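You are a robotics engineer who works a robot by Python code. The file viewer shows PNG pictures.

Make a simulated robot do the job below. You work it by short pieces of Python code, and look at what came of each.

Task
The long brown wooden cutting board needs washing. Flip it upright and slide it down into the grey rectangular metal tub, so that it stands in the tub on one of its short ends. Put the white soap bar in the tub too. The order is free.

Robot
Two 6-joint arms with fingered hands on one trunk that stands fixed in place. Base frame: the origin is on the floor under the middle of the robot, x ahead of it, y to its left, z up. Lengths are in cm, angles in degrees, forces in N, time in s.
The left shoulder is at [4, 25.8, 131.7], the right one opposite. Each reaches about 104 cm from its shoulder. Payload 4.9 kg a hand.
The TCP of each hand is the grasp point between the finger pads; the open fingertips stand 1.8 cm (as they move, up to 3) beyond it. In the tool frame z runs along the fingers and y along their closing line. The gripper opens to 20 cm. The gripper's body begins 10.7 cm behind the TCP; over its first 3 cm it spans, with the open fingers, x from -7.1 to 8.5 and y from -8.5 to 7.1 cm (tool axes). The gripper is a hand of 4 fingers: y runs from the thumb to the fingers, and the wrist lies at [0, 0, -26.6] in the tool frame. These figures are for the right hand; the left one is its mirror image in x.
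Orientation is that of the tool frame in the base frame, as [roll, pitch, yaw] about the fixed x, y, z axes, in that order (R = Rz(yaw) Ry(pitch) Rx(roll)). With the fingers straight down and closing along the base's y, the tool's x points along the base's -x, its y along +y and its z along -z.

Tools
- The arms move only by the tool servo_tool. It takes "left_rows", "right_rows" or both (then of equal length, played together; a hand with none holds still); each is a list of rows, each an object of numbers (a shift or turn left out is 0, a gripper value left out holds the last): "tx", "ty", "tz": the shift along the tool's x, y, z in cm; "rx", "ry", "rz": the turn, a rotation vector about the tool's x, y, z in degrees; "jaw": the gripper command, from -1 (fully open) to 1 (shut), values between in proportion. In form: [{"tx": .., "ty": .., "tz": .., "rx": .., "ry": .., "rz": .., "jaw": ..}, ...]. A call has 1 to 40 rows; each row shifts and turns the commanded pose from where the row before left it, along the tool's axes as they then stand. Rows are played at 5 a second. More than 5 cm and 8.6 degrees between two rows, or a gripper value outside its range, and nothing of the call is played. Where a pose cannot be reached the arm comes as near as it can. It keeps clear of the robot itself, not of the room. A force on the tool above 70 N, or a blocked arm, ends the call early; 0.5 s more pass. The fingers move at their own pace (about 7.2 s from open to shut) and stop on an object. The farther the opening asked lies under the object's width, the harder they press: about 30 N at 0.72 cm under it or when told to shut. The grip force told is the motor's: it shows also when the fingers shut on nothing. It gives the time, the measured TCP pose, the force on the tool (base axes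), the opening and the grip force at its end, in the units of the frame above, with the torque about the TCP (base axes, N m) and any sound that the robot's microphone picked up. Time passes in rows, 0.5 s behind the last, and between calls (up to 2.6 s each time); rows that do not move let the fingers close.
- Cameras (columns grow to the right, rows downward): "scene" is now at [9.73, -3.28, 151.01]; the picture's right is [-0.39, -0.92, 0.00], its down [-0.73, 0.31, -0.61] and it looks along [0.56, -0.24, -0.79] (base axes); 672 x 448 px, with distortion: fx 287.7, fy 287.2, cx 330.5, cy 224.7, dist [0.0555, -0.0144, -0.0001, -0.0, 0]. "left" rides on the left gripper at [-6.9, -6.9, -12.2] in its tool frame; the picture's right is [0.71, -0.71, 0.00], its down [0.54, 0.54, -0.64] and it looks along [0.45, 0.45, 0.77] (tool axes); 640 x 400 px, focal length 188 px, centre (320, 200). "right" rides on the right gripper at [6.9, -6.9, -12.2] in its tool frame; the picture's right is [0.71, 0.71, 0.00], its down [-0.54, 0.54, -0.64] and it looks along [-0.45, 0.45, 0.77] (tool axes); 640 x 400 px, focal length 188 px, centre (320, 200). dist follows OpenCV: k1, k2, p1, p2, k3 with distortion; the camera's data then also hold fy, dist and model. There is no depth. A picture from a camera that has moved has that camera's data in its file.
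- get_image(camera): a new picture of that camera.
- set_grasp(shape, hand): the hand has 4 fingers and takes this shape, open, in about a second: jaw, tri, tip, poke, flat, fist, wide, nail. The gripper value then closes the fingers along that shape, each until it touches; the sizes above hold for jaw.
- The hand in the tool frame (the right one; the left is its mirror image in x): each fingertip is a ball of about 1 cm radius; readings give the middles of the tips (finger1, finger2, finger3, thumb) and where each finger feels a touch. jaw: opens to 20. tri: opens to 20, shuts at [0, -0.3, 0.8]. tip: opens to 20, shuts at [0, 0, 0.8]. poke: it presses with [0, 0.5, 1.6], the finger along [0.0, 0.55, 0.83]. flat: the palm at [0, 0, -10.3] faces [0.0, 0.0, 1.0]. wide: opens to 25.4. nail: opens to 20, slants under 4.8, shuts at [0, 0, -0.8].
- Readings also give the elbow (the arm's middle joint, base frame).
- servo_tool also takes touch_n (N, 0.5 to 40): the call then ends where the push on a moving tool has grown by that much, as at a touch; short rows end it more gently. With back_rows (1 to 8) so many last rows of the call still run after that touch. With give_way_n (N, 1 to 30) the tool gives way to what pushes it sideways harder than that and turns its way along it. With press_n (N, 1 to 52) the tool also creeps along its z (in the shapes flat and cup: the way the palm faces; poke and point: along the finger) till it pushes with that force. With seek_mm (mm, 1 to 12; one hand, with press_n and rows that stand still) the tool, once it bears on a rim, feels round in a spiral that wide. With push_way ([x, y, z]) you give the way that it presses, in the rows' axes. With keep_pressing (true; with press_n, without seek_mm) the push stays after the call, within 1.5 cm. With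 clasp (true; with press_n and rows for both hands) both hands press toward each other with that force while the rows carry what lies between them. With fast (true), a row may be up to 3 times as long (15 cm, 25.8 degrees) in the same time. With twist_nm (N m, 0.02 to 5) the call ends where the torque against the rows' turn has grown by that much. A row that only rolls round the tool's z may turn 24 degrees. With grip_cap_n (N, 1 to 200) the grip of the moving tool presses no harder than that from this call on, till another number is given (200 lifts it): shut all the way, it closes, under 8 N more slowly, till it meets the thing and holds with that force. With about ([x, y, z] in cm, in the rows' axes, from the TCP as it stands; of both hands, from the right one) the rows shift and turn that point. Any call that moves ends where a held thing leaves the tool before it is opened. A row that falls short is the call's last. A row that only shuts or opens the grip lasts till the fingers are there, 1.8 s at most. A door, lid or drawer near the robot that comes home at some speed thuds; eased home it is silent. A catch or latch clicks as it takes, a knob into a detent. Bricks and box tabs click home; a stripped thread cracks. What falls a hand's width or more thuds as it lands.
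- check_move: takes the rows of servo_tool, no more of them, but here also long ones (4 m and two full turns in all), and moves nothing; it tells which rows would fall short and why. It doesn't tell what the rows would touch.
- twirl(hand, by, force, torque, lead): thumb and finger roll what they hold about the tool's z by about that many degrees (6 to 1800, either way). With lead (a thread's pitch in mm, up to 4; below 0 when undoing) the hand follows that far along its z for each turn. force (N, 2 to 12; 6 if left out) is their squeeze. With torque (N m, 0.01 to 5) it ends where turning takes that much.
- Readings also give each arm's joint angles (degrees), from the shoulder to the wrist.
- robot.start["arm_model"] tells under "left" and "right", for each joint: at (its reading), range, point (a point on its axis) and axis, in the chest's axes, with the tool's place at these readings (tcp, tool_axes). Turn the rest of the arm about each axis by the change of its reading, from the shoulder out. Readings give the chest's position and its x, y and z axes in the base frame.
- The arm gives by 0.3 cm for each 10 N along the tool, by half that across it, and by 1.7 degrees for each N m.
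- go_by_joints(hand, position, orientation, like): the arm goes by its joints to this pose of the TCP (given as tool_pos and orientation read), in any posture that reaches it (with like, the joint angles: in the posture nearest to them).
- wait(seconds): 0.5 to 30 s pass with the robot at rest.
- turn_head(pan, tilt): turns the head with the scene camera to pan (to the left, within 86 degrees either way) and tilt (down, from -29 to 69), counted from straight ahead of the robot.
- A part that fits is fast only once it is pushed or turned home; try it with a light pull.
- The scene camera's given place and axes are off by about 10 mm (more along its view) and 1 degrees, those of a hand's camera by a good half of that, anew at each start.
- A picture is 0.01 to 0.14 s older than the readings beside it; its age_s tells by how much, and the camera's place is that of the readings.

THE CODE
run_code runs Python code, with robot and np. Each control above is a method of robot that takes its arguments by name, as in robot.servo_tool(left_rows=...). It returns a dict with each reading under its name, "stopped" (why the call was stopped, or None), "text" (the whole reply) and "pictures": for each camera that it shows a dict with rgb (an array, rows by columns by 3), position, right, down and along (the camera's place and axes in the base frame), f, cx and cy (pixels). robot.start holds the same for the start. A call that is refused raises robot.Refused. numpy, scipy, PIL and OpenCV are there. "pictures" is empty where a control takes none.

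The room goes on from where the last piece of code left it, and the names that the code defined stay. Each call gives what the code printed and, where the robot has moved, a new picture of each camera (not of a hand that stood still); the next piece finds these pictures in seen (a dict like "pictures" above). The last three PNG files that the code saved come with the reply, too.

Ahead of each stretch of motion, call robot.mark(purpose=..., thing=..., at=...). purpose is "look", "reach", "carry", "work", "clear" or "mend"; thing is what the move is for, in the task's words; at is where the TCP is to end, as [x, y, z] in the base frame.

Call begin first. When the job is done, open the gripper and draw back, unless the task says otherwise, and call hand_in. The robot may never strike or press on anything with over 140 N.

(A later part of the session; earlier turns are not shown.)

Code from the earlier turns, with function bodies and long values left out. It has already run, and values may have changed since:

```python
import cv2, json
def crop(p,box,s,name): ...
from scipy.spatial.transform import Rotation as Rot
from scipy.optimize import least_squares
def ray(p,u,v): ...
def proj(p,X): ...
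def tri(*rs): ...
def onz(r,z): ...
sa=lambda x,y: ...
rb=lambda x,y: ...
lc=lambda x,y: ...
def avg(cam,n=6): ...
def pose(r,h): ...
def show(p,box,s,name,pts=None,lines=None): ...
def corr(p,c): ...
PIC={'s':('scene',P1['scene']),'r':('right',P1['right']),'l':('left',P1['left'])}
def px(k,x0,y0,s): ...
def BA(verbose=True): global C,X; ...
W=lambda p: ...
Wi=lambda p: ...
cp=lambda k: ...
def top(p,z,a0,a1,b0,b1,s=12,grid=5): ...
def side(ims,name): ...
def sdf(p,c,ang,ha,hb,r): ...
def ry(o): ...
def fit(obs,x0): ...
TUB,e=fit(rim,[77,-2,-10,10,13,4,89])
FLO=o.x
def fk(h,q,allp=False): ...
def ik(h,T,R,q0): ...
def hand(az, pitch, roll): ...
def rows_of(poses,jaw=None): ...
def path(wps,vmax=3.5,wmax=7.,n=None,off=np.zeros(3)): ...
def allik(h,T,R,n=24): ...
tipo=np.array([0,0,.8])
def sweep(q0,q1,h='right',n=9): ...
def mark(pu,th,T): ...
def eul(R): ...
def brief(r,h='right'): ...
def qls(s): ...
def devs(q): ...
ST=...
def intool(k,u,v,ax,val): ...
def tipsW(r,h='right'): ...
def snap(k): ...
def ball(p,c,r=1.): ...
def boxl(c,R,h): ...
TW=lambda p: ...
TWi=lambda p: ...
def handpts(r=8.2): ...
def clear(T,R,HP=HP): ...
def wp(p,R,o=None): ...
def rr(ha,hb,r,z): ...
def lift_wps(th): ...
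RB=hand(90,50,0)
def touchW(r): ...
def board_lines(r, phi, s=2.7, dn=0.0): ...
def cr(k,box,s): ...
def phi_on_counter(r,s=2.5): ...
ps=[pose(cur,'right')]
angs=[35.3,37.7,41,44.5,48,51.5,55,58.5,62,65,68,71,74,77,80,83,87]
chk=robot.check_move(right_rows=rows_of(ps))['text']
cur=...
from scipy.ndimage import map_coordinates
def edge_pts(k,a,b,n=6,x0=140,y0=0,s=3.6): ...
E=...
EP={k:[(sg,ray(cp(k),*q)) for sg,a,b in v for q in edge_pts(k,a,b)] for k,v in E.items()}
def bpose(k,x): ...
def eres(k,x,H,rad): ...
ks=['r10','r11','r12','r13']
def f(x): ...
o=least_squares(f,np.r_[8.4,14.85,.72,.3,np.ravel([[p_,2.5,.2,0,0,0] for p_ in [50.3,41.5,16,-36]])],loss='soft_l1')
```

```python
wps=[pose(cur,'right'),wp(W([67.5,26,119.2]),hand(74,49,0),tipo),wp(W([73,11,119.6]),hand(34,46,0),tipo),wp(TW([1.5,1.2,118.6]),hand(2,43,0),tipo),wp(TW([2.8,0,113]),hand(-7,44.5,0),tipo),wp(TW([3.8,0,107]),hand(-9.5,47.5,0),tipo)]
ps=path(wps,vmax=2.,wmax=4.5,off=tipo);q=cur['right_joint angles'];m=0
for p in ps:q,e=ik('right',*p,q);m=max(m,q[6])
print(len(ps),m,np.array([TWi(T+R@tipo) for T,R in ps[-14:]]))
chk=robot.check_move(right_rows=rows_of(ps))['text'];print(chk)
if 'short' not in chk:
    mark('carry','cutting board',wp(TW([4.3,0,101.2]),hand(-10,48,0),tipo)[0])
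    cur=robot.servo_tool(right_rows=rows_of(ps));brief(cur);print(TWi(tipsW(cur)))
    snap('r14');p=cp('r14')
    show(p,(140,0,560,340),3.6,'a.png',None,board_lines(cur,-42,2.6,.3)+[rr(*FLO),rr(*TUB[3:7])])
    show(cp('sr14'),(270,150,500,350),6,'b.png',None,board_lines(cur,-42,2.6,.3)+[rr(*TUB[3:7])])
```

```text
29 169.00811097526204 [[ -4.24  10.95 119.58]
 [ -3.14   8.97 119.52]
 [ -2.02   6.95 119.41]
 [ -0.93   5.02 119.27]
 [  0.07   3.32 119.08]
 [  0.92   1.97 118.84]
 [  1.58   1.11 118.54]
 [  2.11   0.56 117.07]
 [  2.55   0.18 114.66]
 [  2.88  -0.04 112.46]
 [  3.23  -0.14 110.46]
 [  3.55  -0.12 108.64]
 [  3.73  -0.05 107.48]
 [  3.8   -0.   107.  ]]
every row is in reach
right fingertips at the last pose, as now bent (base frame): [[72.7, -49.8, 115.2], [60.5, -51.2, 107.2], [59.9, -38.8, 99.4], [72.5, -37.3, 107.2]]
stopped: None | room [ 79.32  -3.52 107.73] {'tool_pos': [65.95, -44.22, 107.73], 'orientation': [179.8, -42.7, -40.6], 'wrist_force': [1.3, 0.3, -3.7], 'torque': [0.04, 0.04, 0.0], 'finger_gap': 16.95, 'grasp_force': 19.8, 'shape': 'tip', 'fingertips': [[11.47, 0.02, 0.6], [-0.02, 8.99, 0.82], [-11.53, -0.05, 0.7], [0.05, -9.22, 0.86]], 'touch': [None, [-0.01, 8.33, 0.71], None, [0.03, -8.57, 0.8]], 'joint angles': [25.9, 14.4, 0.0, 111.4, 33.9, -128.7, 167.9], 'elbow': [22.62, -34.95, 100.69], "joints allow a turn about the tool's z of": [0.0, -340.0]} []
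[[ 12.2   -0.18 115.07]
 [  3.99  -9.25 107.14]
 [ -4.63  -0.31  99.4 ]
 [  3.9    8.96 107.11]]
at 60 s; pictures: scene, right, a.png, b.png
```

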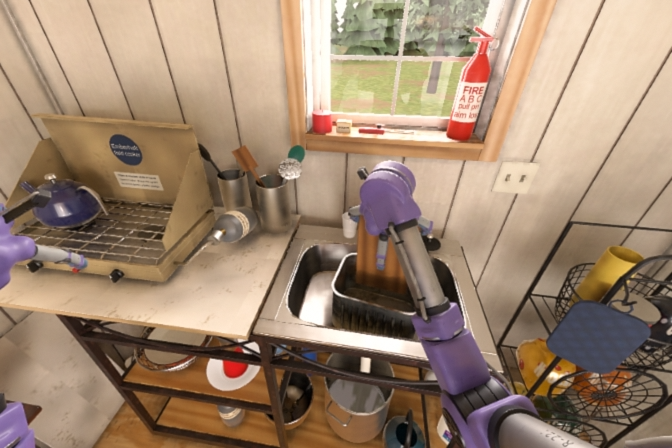

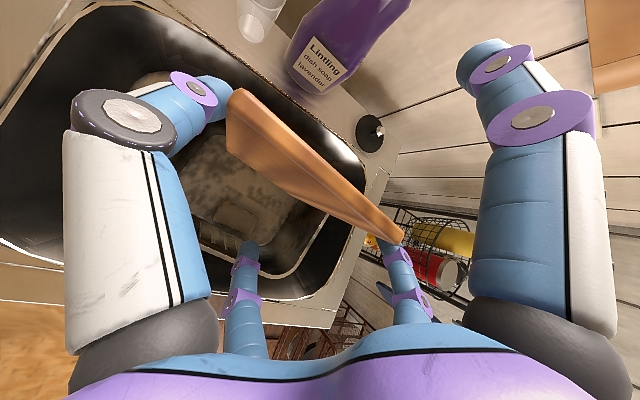

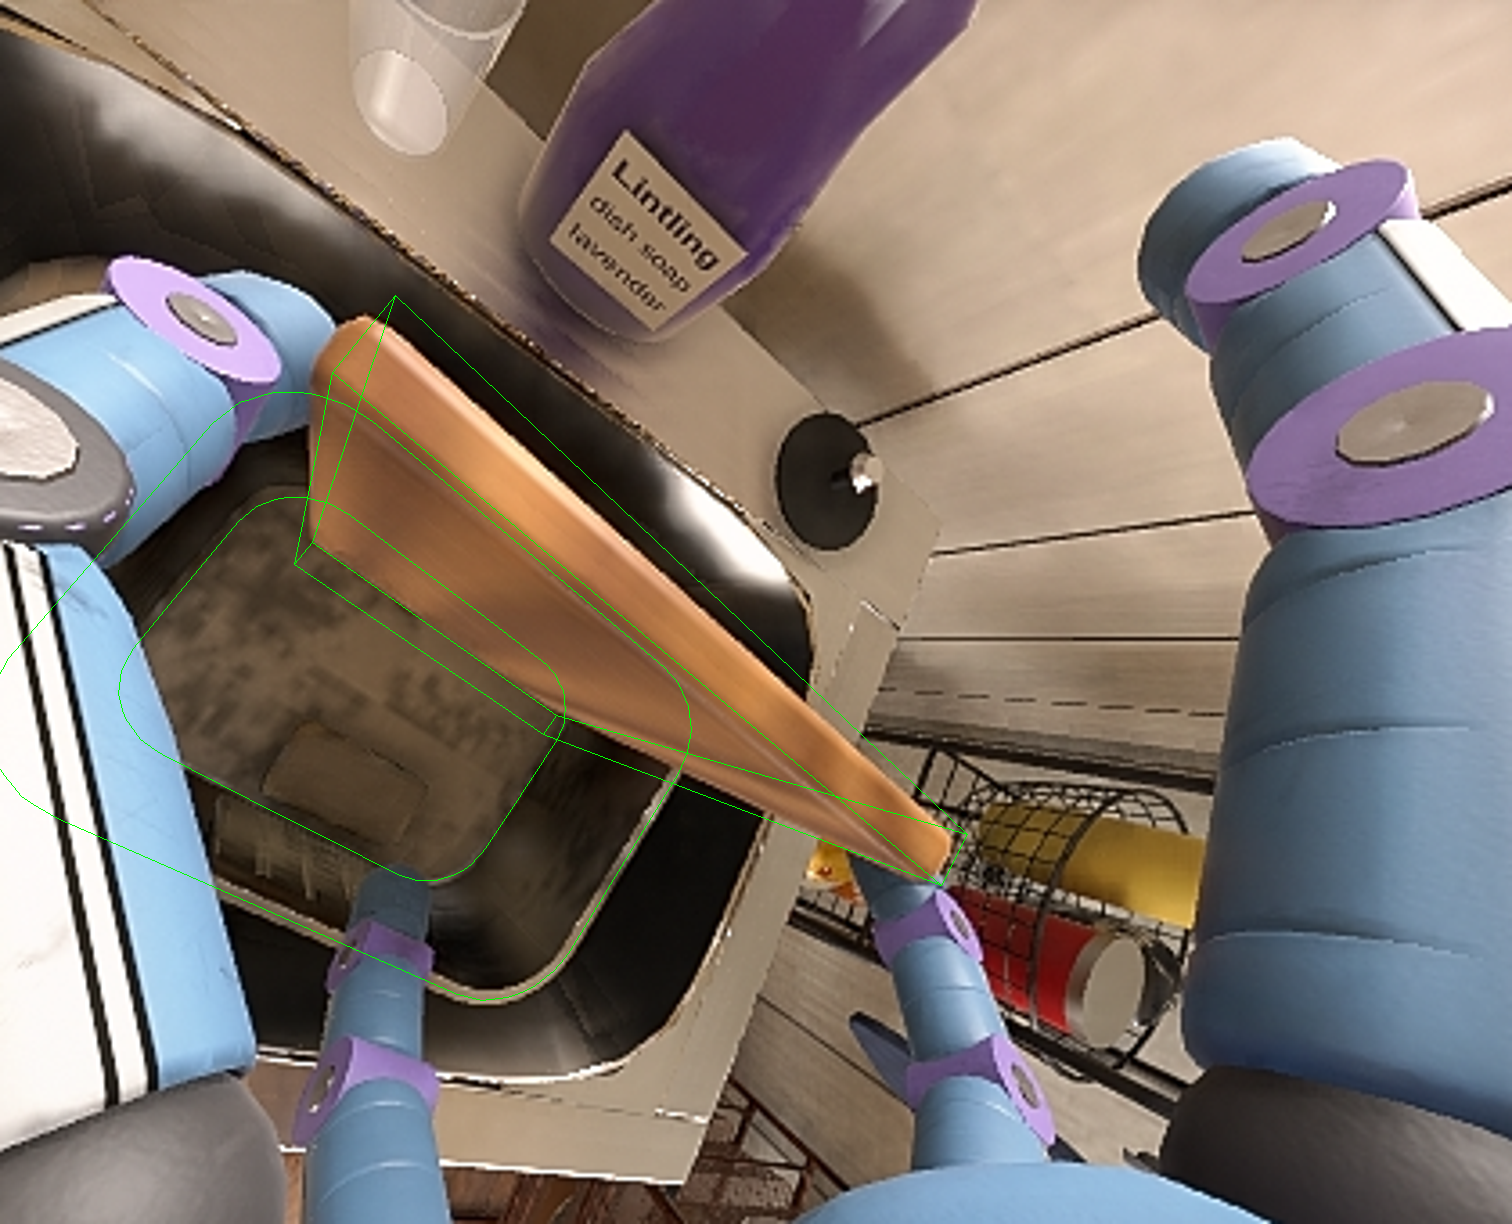

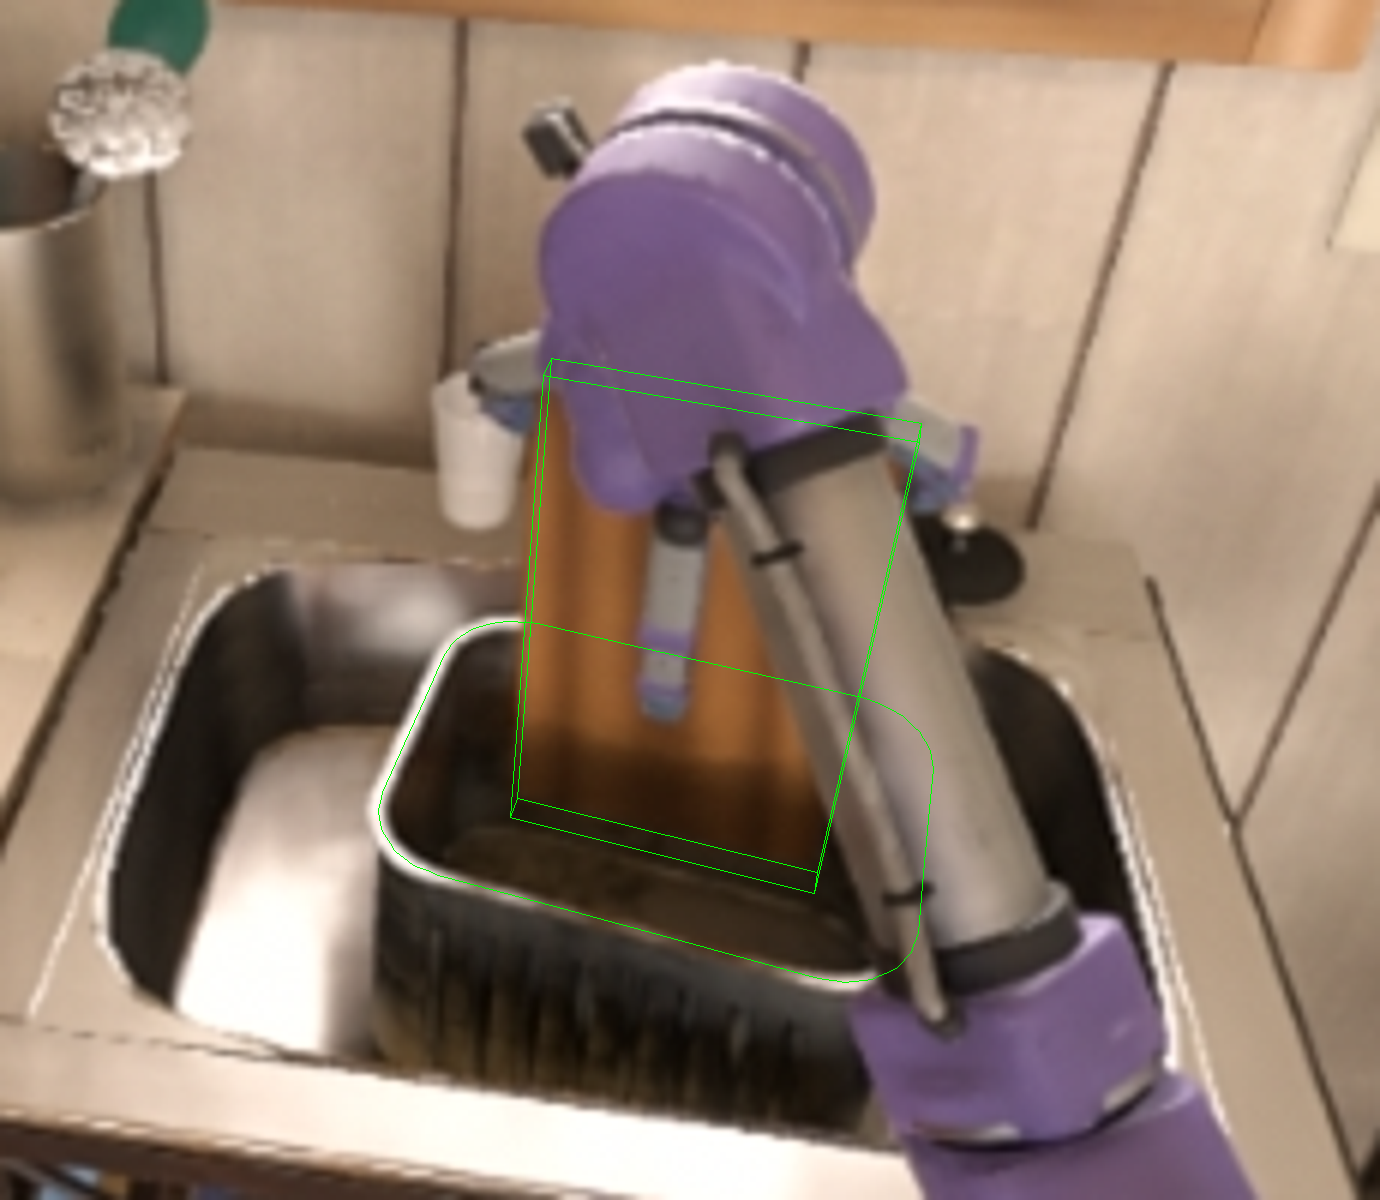

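```python
Rd=hand(-10,48,0)
ps=path([pose(cur,'right'),wp(TW([3.7,0.1,100.4]),Rd,tipo)],vmax=.7,off=tipo)
cur=robot.servo_tool(right_rows=rows_of(ps),touch_n=3);brief(cur);print(TWi(tipsW(cur)))
snap('r15');p=cp('r15')
show(p,(140,0,560,340),3.6,'a.png',None,board_lines(cur,-38.7,2.6,.25)+[rr(*FLO),rr(*TUB[3:7])])
print(TWi(np.array(board_lines(cur,-38.7,2.6,.25)[0][:4])))
```

```text
stopped: stopped in row 12 (right hand): the force on the tool changed by as much as was asked; the commanded pose now lies on the row's line, as far along as the tool got | room [ 79.05  -3.02 101.14] {'tool_pos': [65.97, -43.65, 101.14], 'orientation': [-179.9, -42.1, -41.4], 'wrist_force': [-0.5, 0.1, -2.2], 'torque': [0.04, 0.01, -0.03], 'finger_gap': 16.95, 'grasp_force': 20.1, 'shape': 'tip', 'fingertips': [[11.47, 0.02, 0.6], [-0.02, 8.99, 0.82], [-11.53, -0.05, 0.7], [0.05, -9.22, 0.86]], 'touch': [None, [-0.02, 8.37, 0.78], None, [-0.06, -8.59, 0.79]], 'joint angles': [20.1, 12.6, 0.0, 108.9, 25.6, -117.9, 164.5], 'elbow': [19.53, -33.99, 98.57], "joints allow a turn about the tool's z of": [0.0, -330.0]} []
[[ 11.92   0.14 108.38]
 [  3.53  -8.81 100.51]
 [ -5.08   0.25  92.89]
 [  3.63   9.4  100.55]]
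[[  6.18  -8.04  73.52]
 [  4.41  -8.08 103.17]
 [  4.43   8.66 103.19]
 [  6.2    8.7   73.54]]
at 64 s; pictures: scene, right, a.png
```

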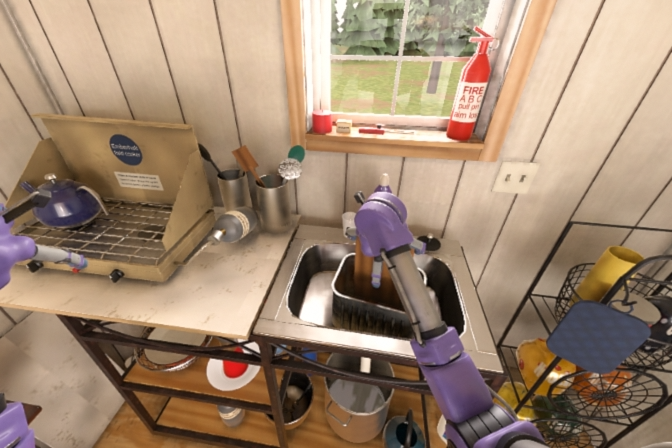

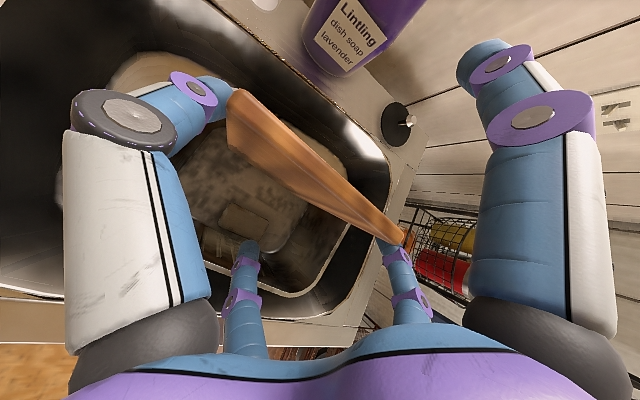

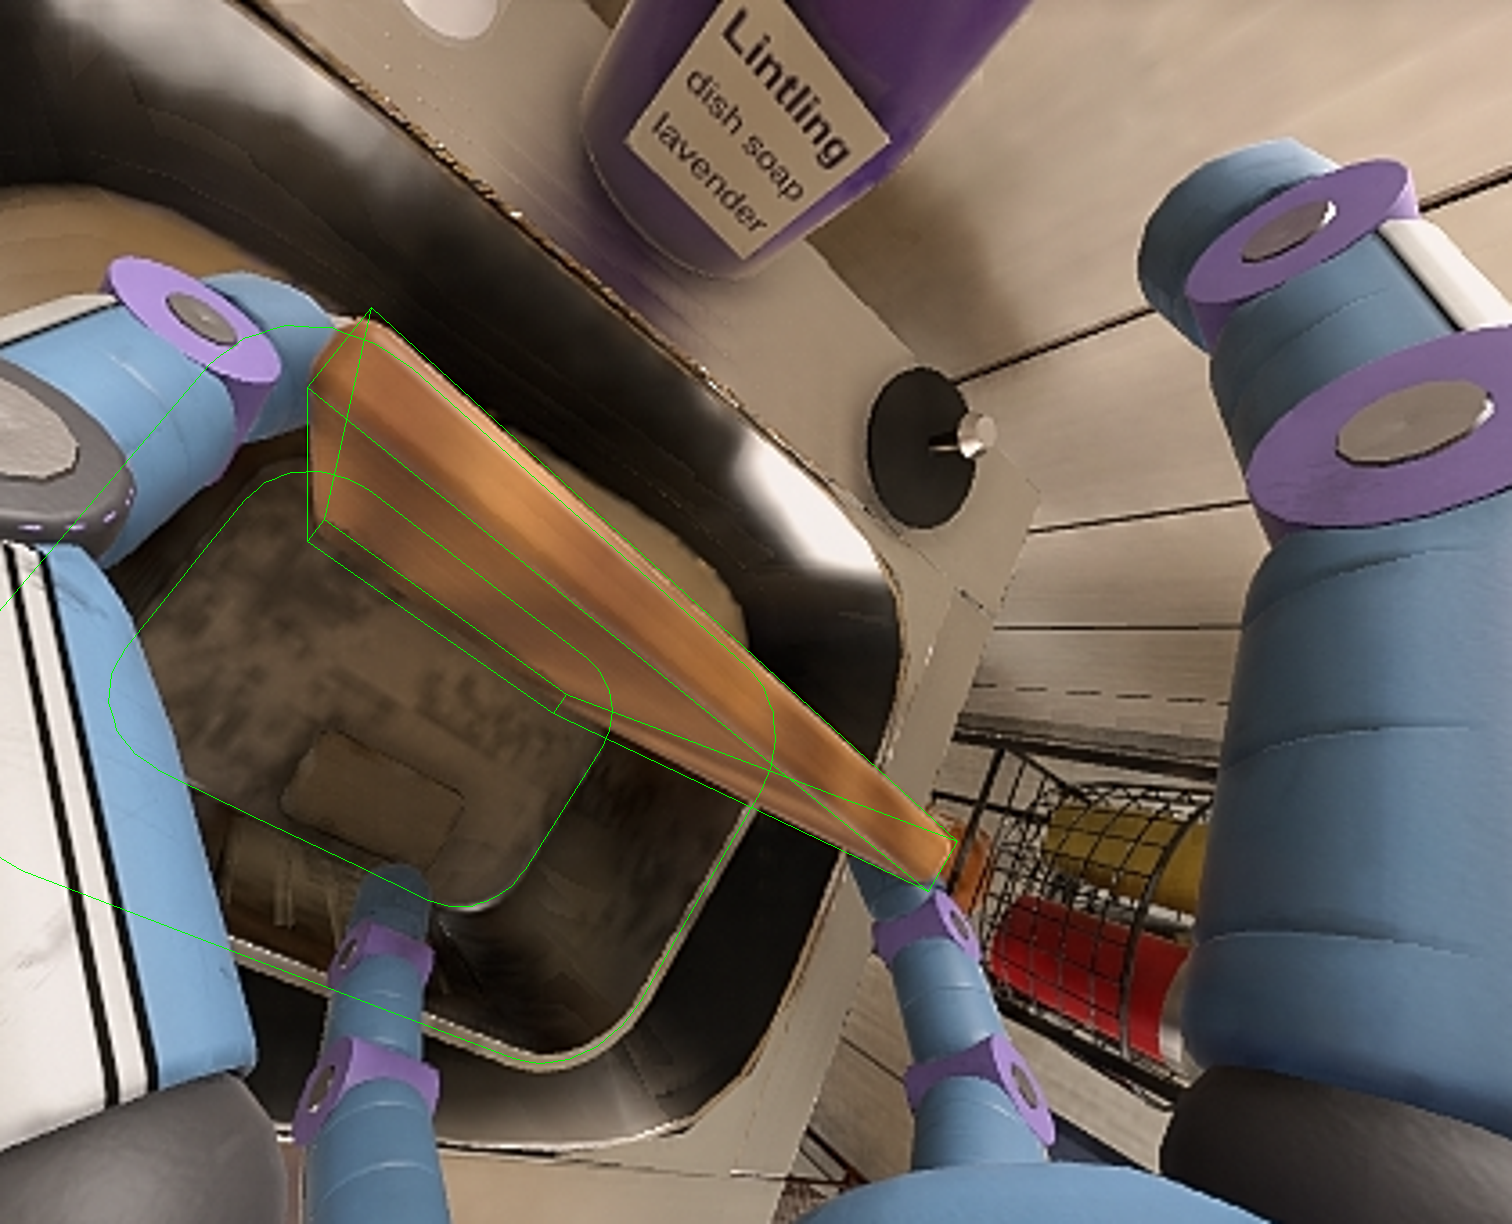

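```python
T,R=pose(cur,'right');p0=TWi(T+R@tipo);piv=np.array([6.4,p0[1],73.7]);ps=[(T,R)]
for f in [.04,.13,.26,.41,.56,.71,.84,.94,1]:
    p_=piv+Rot.from_euler('y',13.6*f,degrees=True).apply(p0-piv)-[0,0,.1*min(1,3*f)]
    ps.append(wp(TW(p_),hand(-10,48+7*f,0),tipo))
print(p_)
chk=robot.check_move(right_rows=rows_of(ps))['text'];print(chk)
if 'short' not in chk:
    mark('carry','cutting board',ps[-1][0])
    cur=robot.servo_tool(right_rows=rows_of(ps),touch_n=12);brief(cur);print(TWi(tipsW(cur)))
    snap('r16');p=cp('r16')
    show(p,(140,0,560,340),3.6,'a.png',None,board_lines(cur,-44.5,2.8,.25)+[rr(*FLO),rr(*TUB[3:7])])
    print(TWi(np.array(board_lines(cur,-44.5,2.8,.25)[0][:4])))
```

```text
[  9.94   0.18 100.37]
every row is in reach
right fingertips at the last pose, as now bent (base frame): [[78.3, -54.3, 107.1], [65.4, -54.9, 100.4], [64.2, -41.9, 93.9], [77.5, -41.2, 100.4]]
stopped: None | room [ 85.45  -3.97 101.11] {'tool_pos': [70.95, -47.78, 101.11], 'orientation': [-179.9, -35.0, -41.3], 'wrist_force': [-1.5, 1.2, 1.6], 'torque': [0.07, 0.03, -0.13], 'finger_gap': 16.93, 'grasp_force': 20.3, 'shape': 'tip', 'fingertips': [[11.47, 0.02, 0.6], [-0.02, 8.99, 0.82], [-11.53, -0.05, 0.7], [0.05, -9.22, 0.86]], 'touch': [None, [-0.03, 8.44, 0.84], None, [0.04, -8.61, 0.78]], 'joint angles': [30.7, 18.4, 0.0, 94.0, 36.7, -119.3, 164.8], 'elbow': [24.75, -37.47, 102.95], "joints allow a turn about the tool's z of": [0.0, -330.0]} []
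[[ 19.21   0.34 107.2 ]
 [  9.93  -8.63 100.41]
 [  0.43   0.42  93.92]
 [ 10.     9.58 100.45]]
[[  6.52  -7.86  73.72]
 [ 11.42  -7.9  103.02]
 [ 11.41   8.84 103.04]
 [  6.51   8.88  73.75]]
at 67 s; pictures: scene, right, a.png
```

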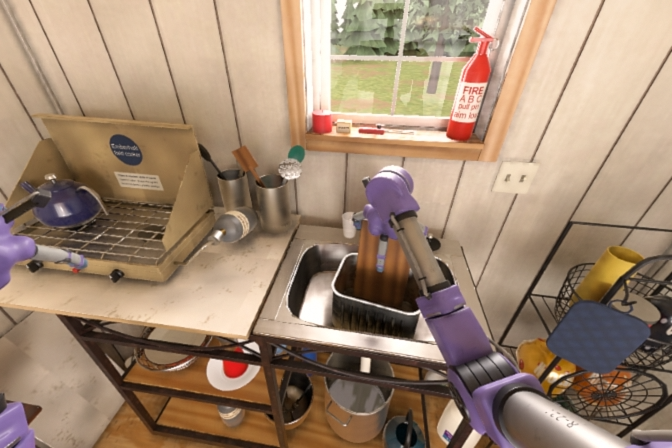

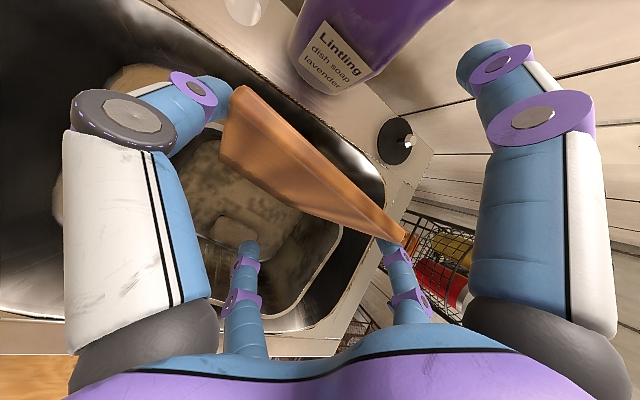

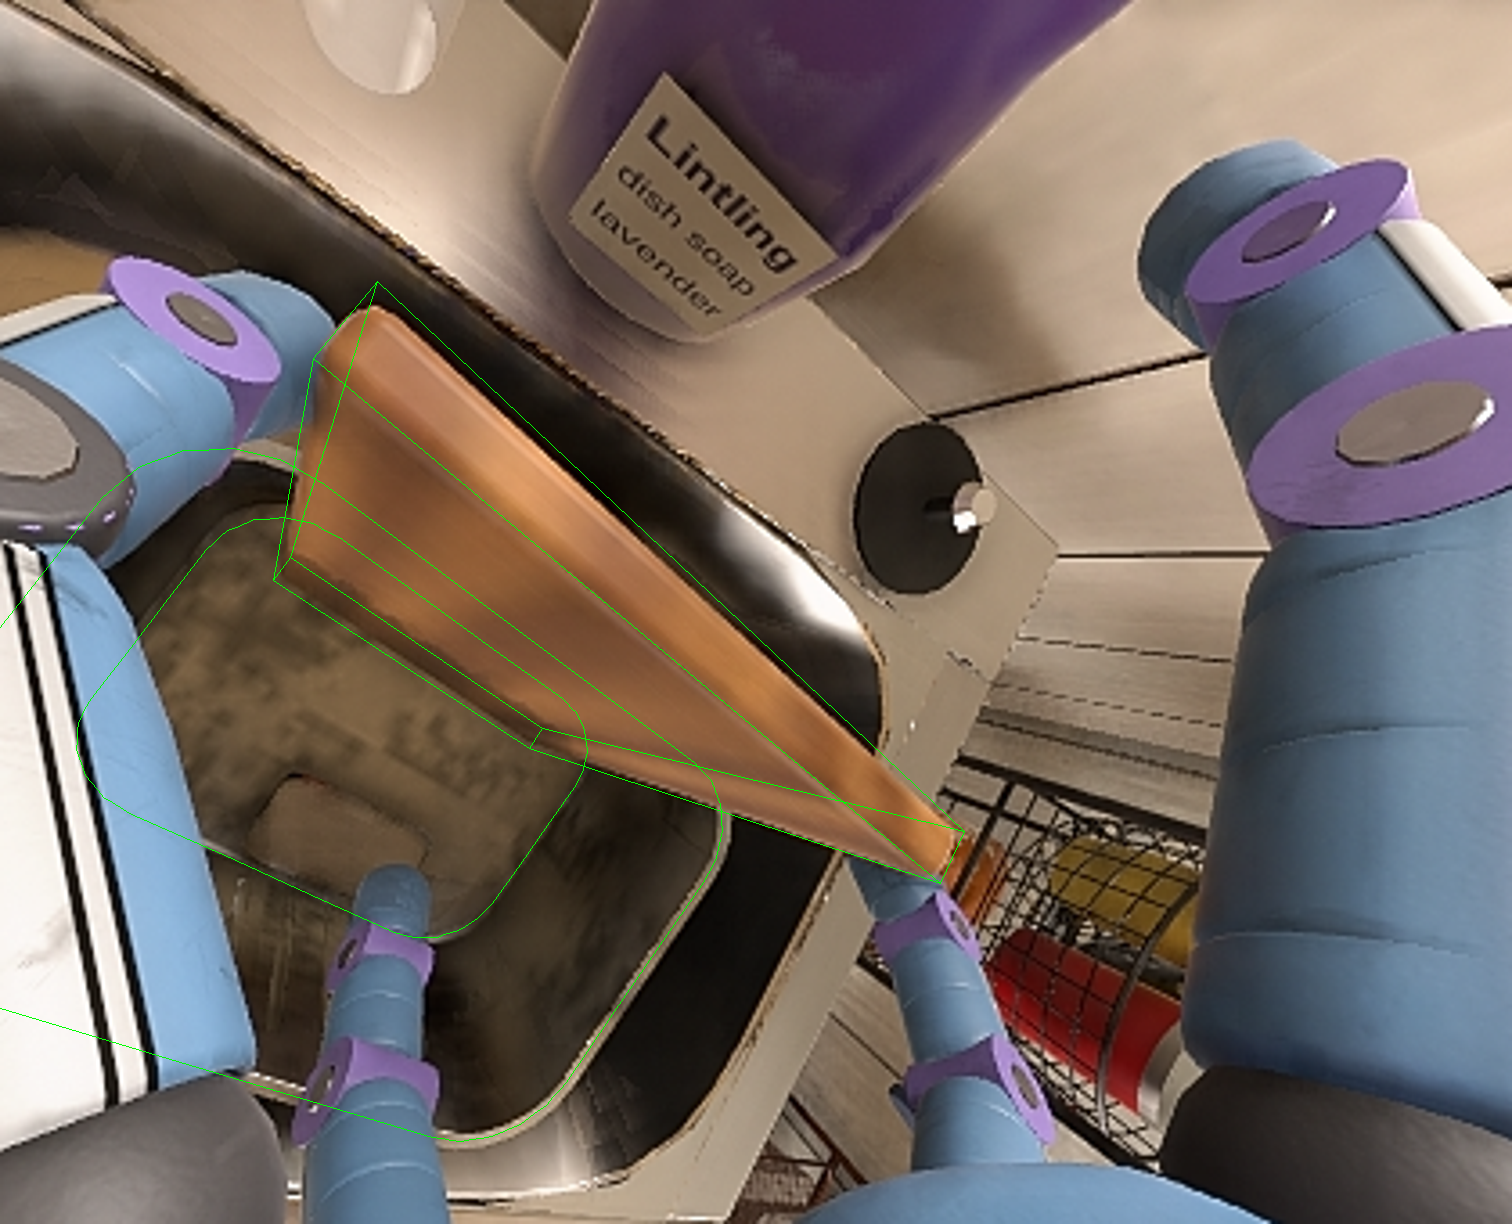

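```python
T,R=pose(cur,'right')
ps=path([(T,R),wp(TW([5.5,.45,105]),hand(-10,50,0),tipo),wp(TW([-6,-3,114]),hand(-8,38,0),tipo)],vmax=2.6,off=tipo)
chk=robot.check_move(right_rows=rows_of(ps))['text'];print(chk)
if 'short' not in chk:
    mark('clear','cutting board',ps[-1][0])
    cur=robot.servo_tool(right_rows=[{'jaw':-1},{'jaw':-1}]);brief(cur)
    if not any(cur.get('right_touch') or []) and cur['right_finger_gap']>18.2:
        cur=robot.servo_tool(right_rows=rows_of(ps));brief(cur)
    snap('r17');p=cp('r17');BL=board_lines(ST['r16'],-43.5,2.8,.25)
    show(p,(140,0,560,340),3.6,'a.png',None,BL+[rr(*TUB[3:7])])
    show(cp('sr17'),(270,150,500,350),6,'b.png',[X['cup'],X['plug'],X['lab1']],BL+[rr(*TUB[3:7])])
```

```text
every row is in reach
right fingertips at the last pose, as now bent (base frame): [[62.5, -44.6, 123.1], [51.5, -47.1, 114.0], [51.6, -35.7, 105.0], [63.0, -33.0, 113.9]]
stopped: None | room [ 85.41  -3.95 101.12] {'tool_pos': [70.93, -47.75, 101.12], 'orientation': [-179.9, -35.0, -41.3], 'wrist_force': [0.0, 0.1, 0.3], 'mean force': [-0.28, -0.23, 0.07], 'torque': [-0.02, -0.01, 0.03], 'finger_gap': 19.9, 'grasp_force': 0.0, 'shape': 'tip', 'fingertips': [[14.66, -0.08, -1.27], [0.03, 11.02, 0.84], [-14.54, 0.06, -1.34], [-0.02, -11.01, 0.82]], 'joint angles': [30.7, 18.4, 0.0, 94.1, 36.7, -119.3, 164.8], 'elbow': [24.75, -37.47, 102.95], "joints allow a turn about the tool's z of": [0.0, -330.0]} []
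stopped: None | room [ 69.08  -4.67 114.54] {'tool_pos': [56.6, -39.88, 114.54], 'orientation': [180.0, -51.7, -39.2], 'wrist_force': [-1.5, 0.2, 0.0], 'torque': [0.04, -0.02, -0.02], 'finger_gap': 19.9, 'grasp_force': 0.1, 'shape': 'tip', 'fingertips': [[14.66, -0.08, -1.27], [0.03, 11.02, 0.84], [-14.55, 0.05, -1.33], [-0.02, -11.01, 0.82]], 'joint angles': [18.4, 3.9, 0.0, 133.6, 23.2, -135.3, 161.0], 'elbow': [18.73, -28.51, 97.25], "joints allow a turn about the tool's z of": [10.0, -330.0]} []
at 72 s; pictures: scene, right, a.png, b.png
```

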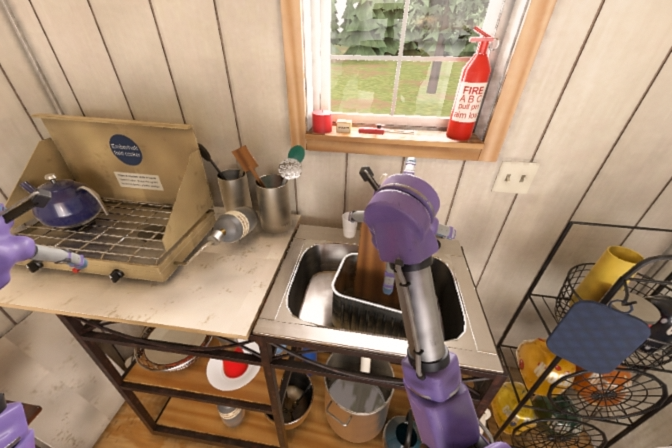

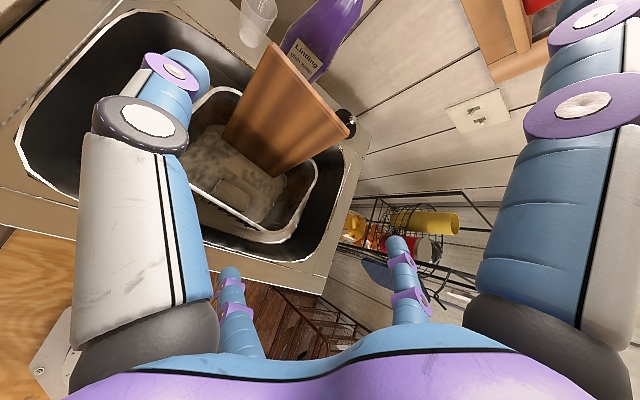

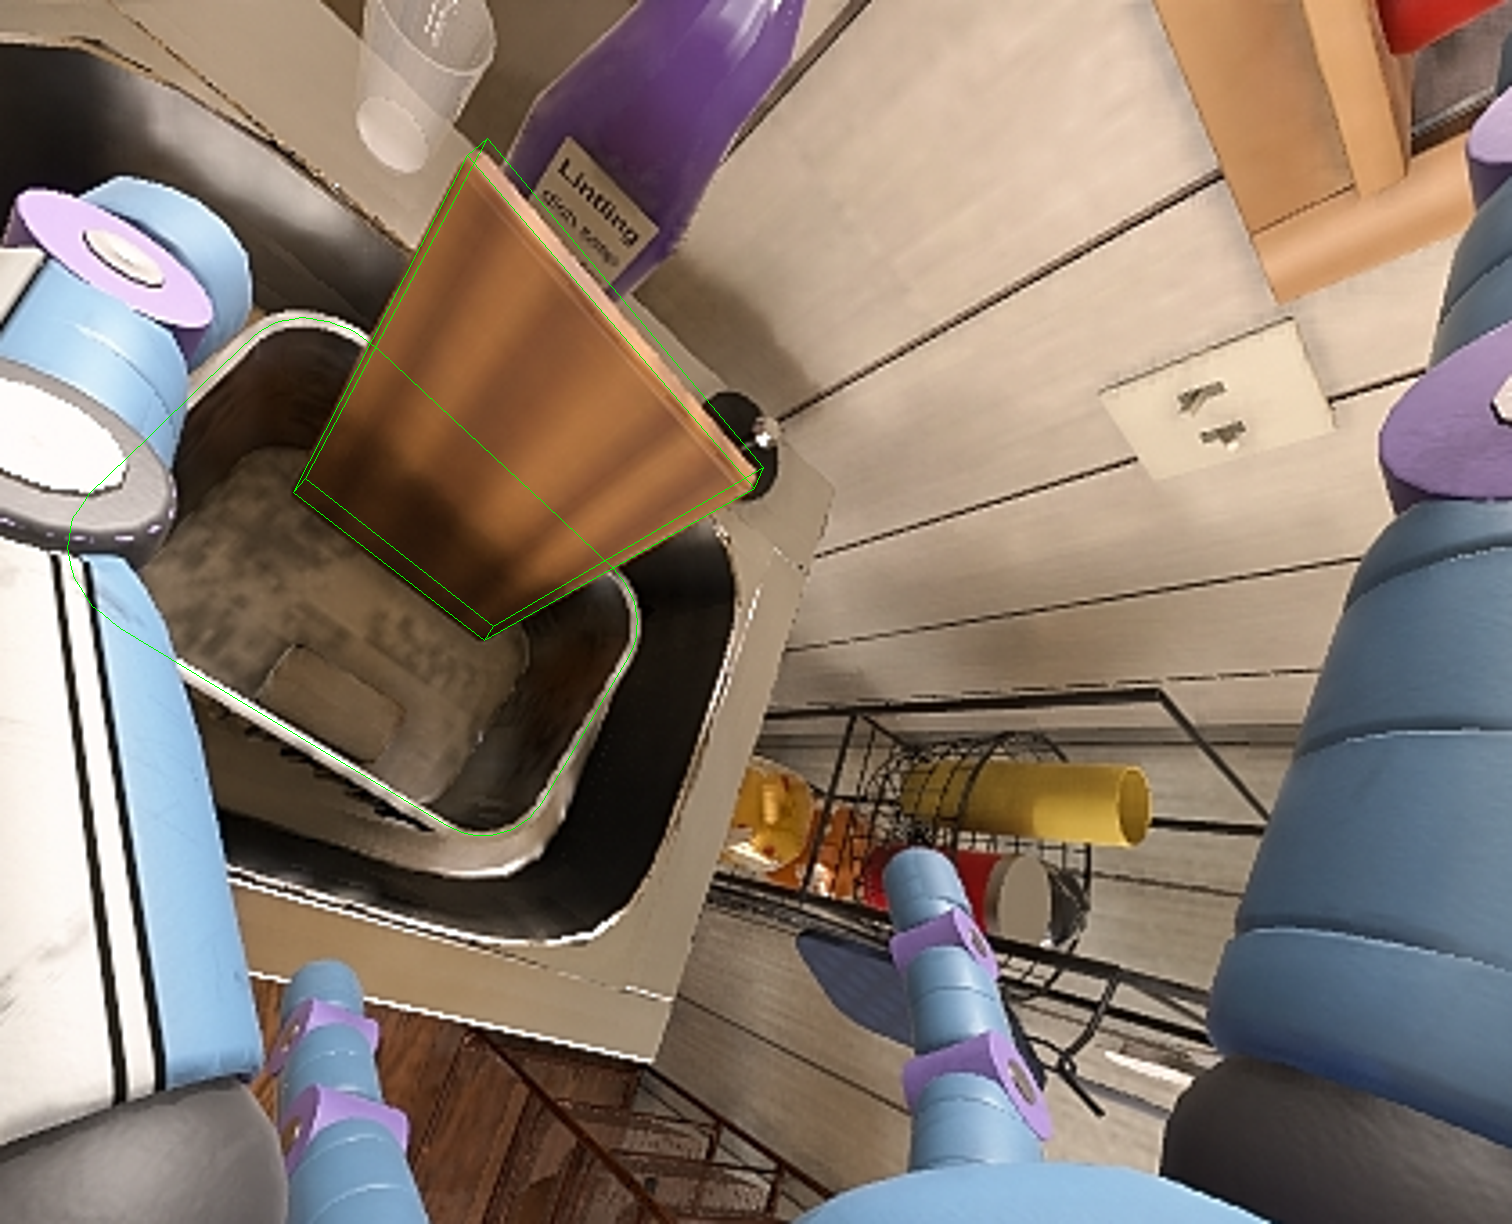

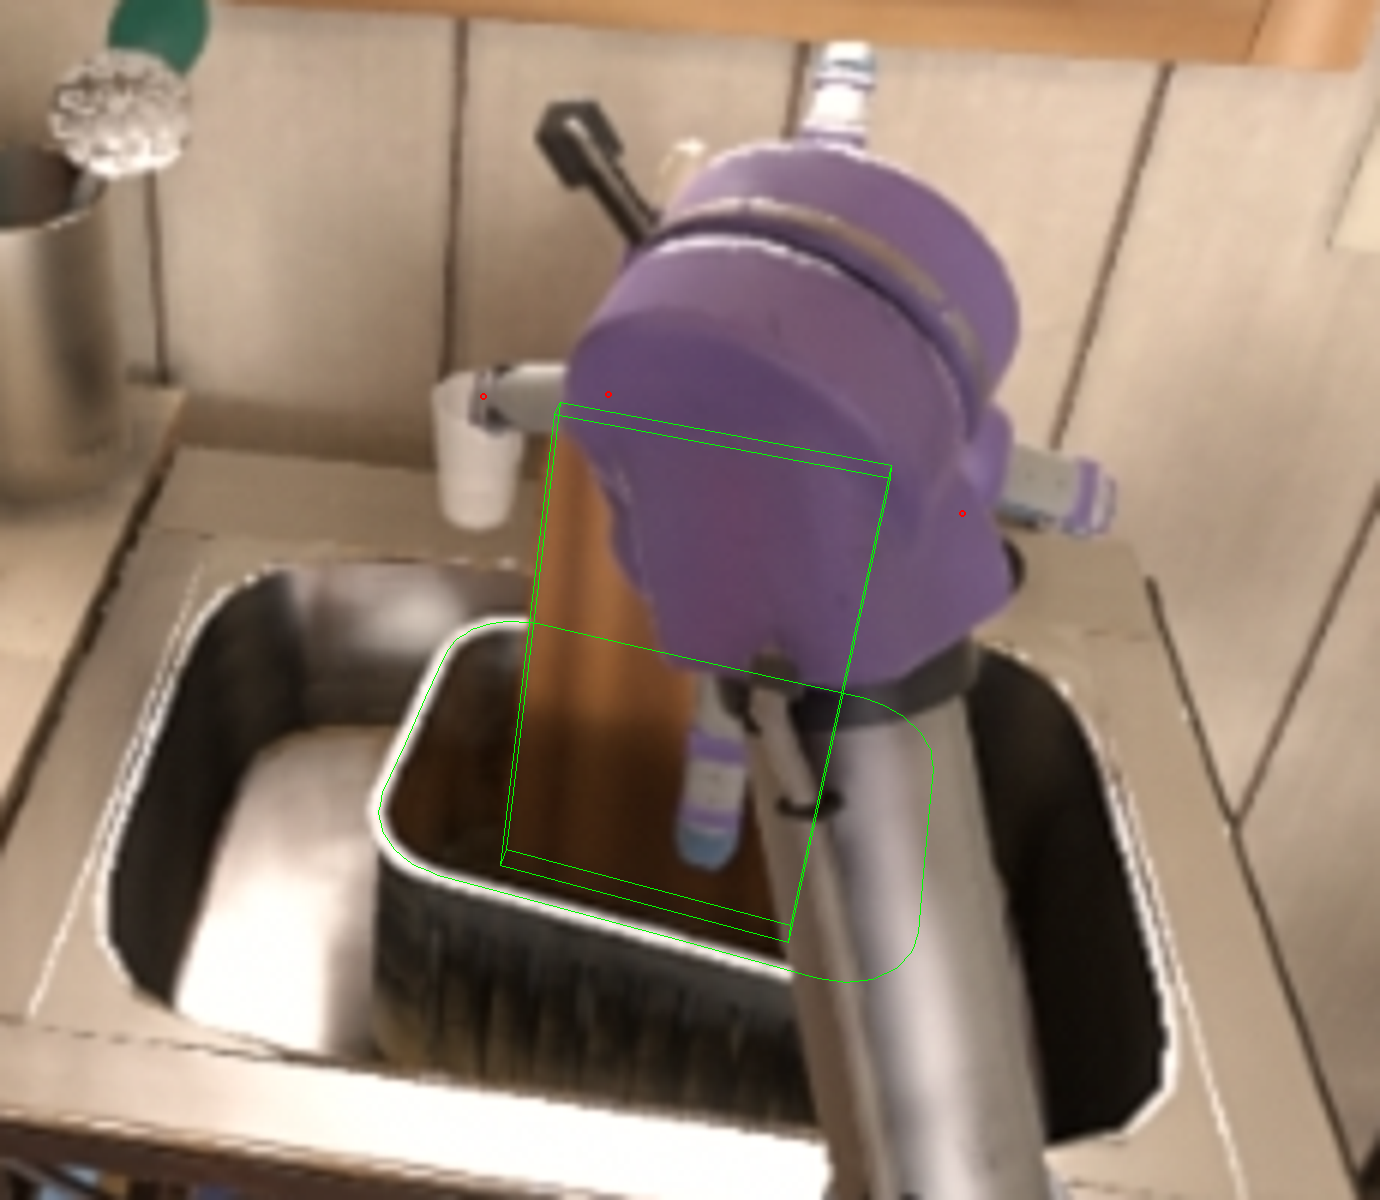

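```python
cur=robot.wait(seconds=3);snap('r18')
g=lambda k:cv2.cvtColor(PIC[k][1]['rgb'],cv2.COLOR_RGB2GRAY).astype(np.float32)
for nm,(y0,y1,x0,x1) in {'top':(35,140,255,355),'foot':(125,190,210,290)}.items():
    print(nm,cv2.phaseCorrelate(g('r17')[y0:y1,x0:x1],g('r18')[y0:y1,x0:x1]),cv2.phaseCorrelate(g('r17')[y0:y1,x0:x1],g('r17')[y0:y1,x0:x1])[0],np.abs(g('r17')-g('r18'))[y0:y1,x0:x1].mean())
side([cr('r17',(180,20,370,260),4),cr('r18',(180,20,370,260),4)],'a.png')
```

```text
top ((0.15691113543740443, -0.15305001393738848), 1.0432719557373613) (0.0, 0.0) 2.8381906
foot ((0.12257353239779434, -0.254142316992116), 0.9124084022310045) (0.0, 0.0) 2.0196154
at 75 s; pictures: scene, a.png
```

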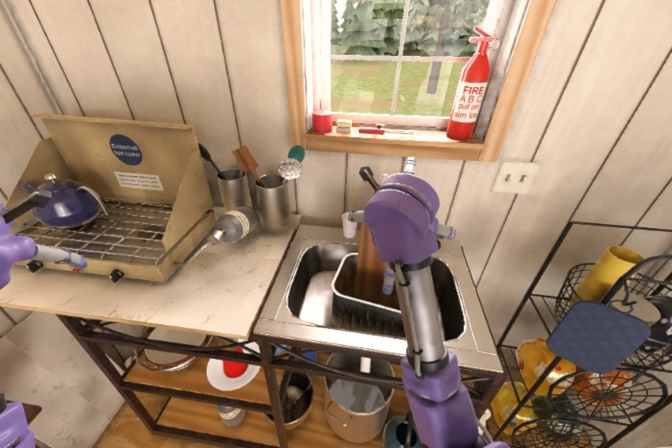

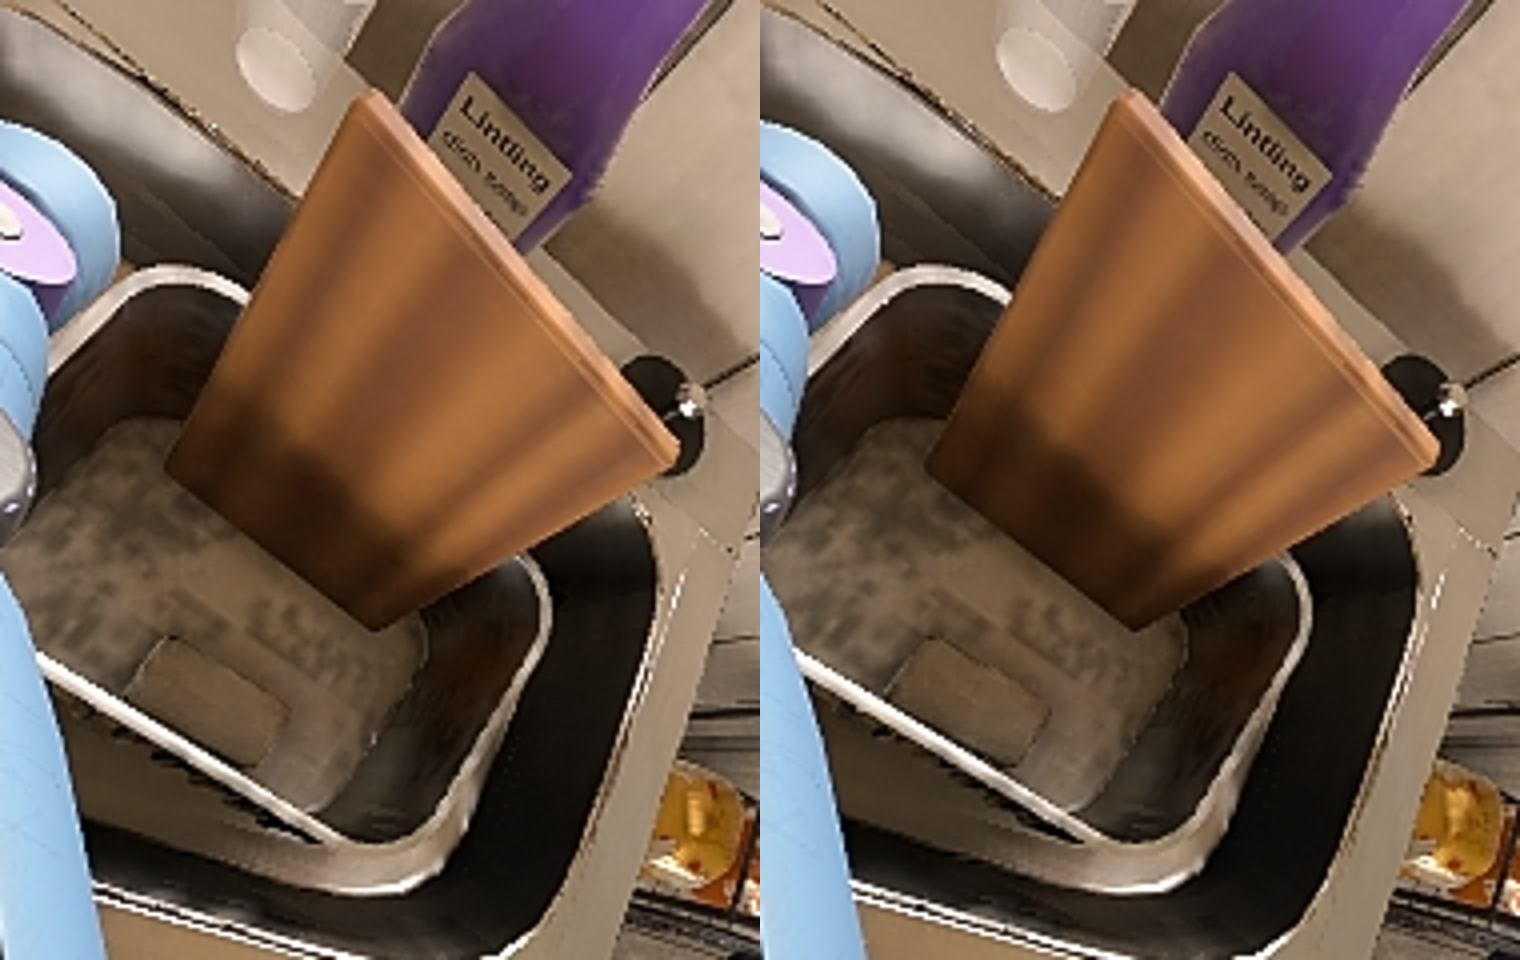

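Request:
hand_in()

```text
Handed in.
```

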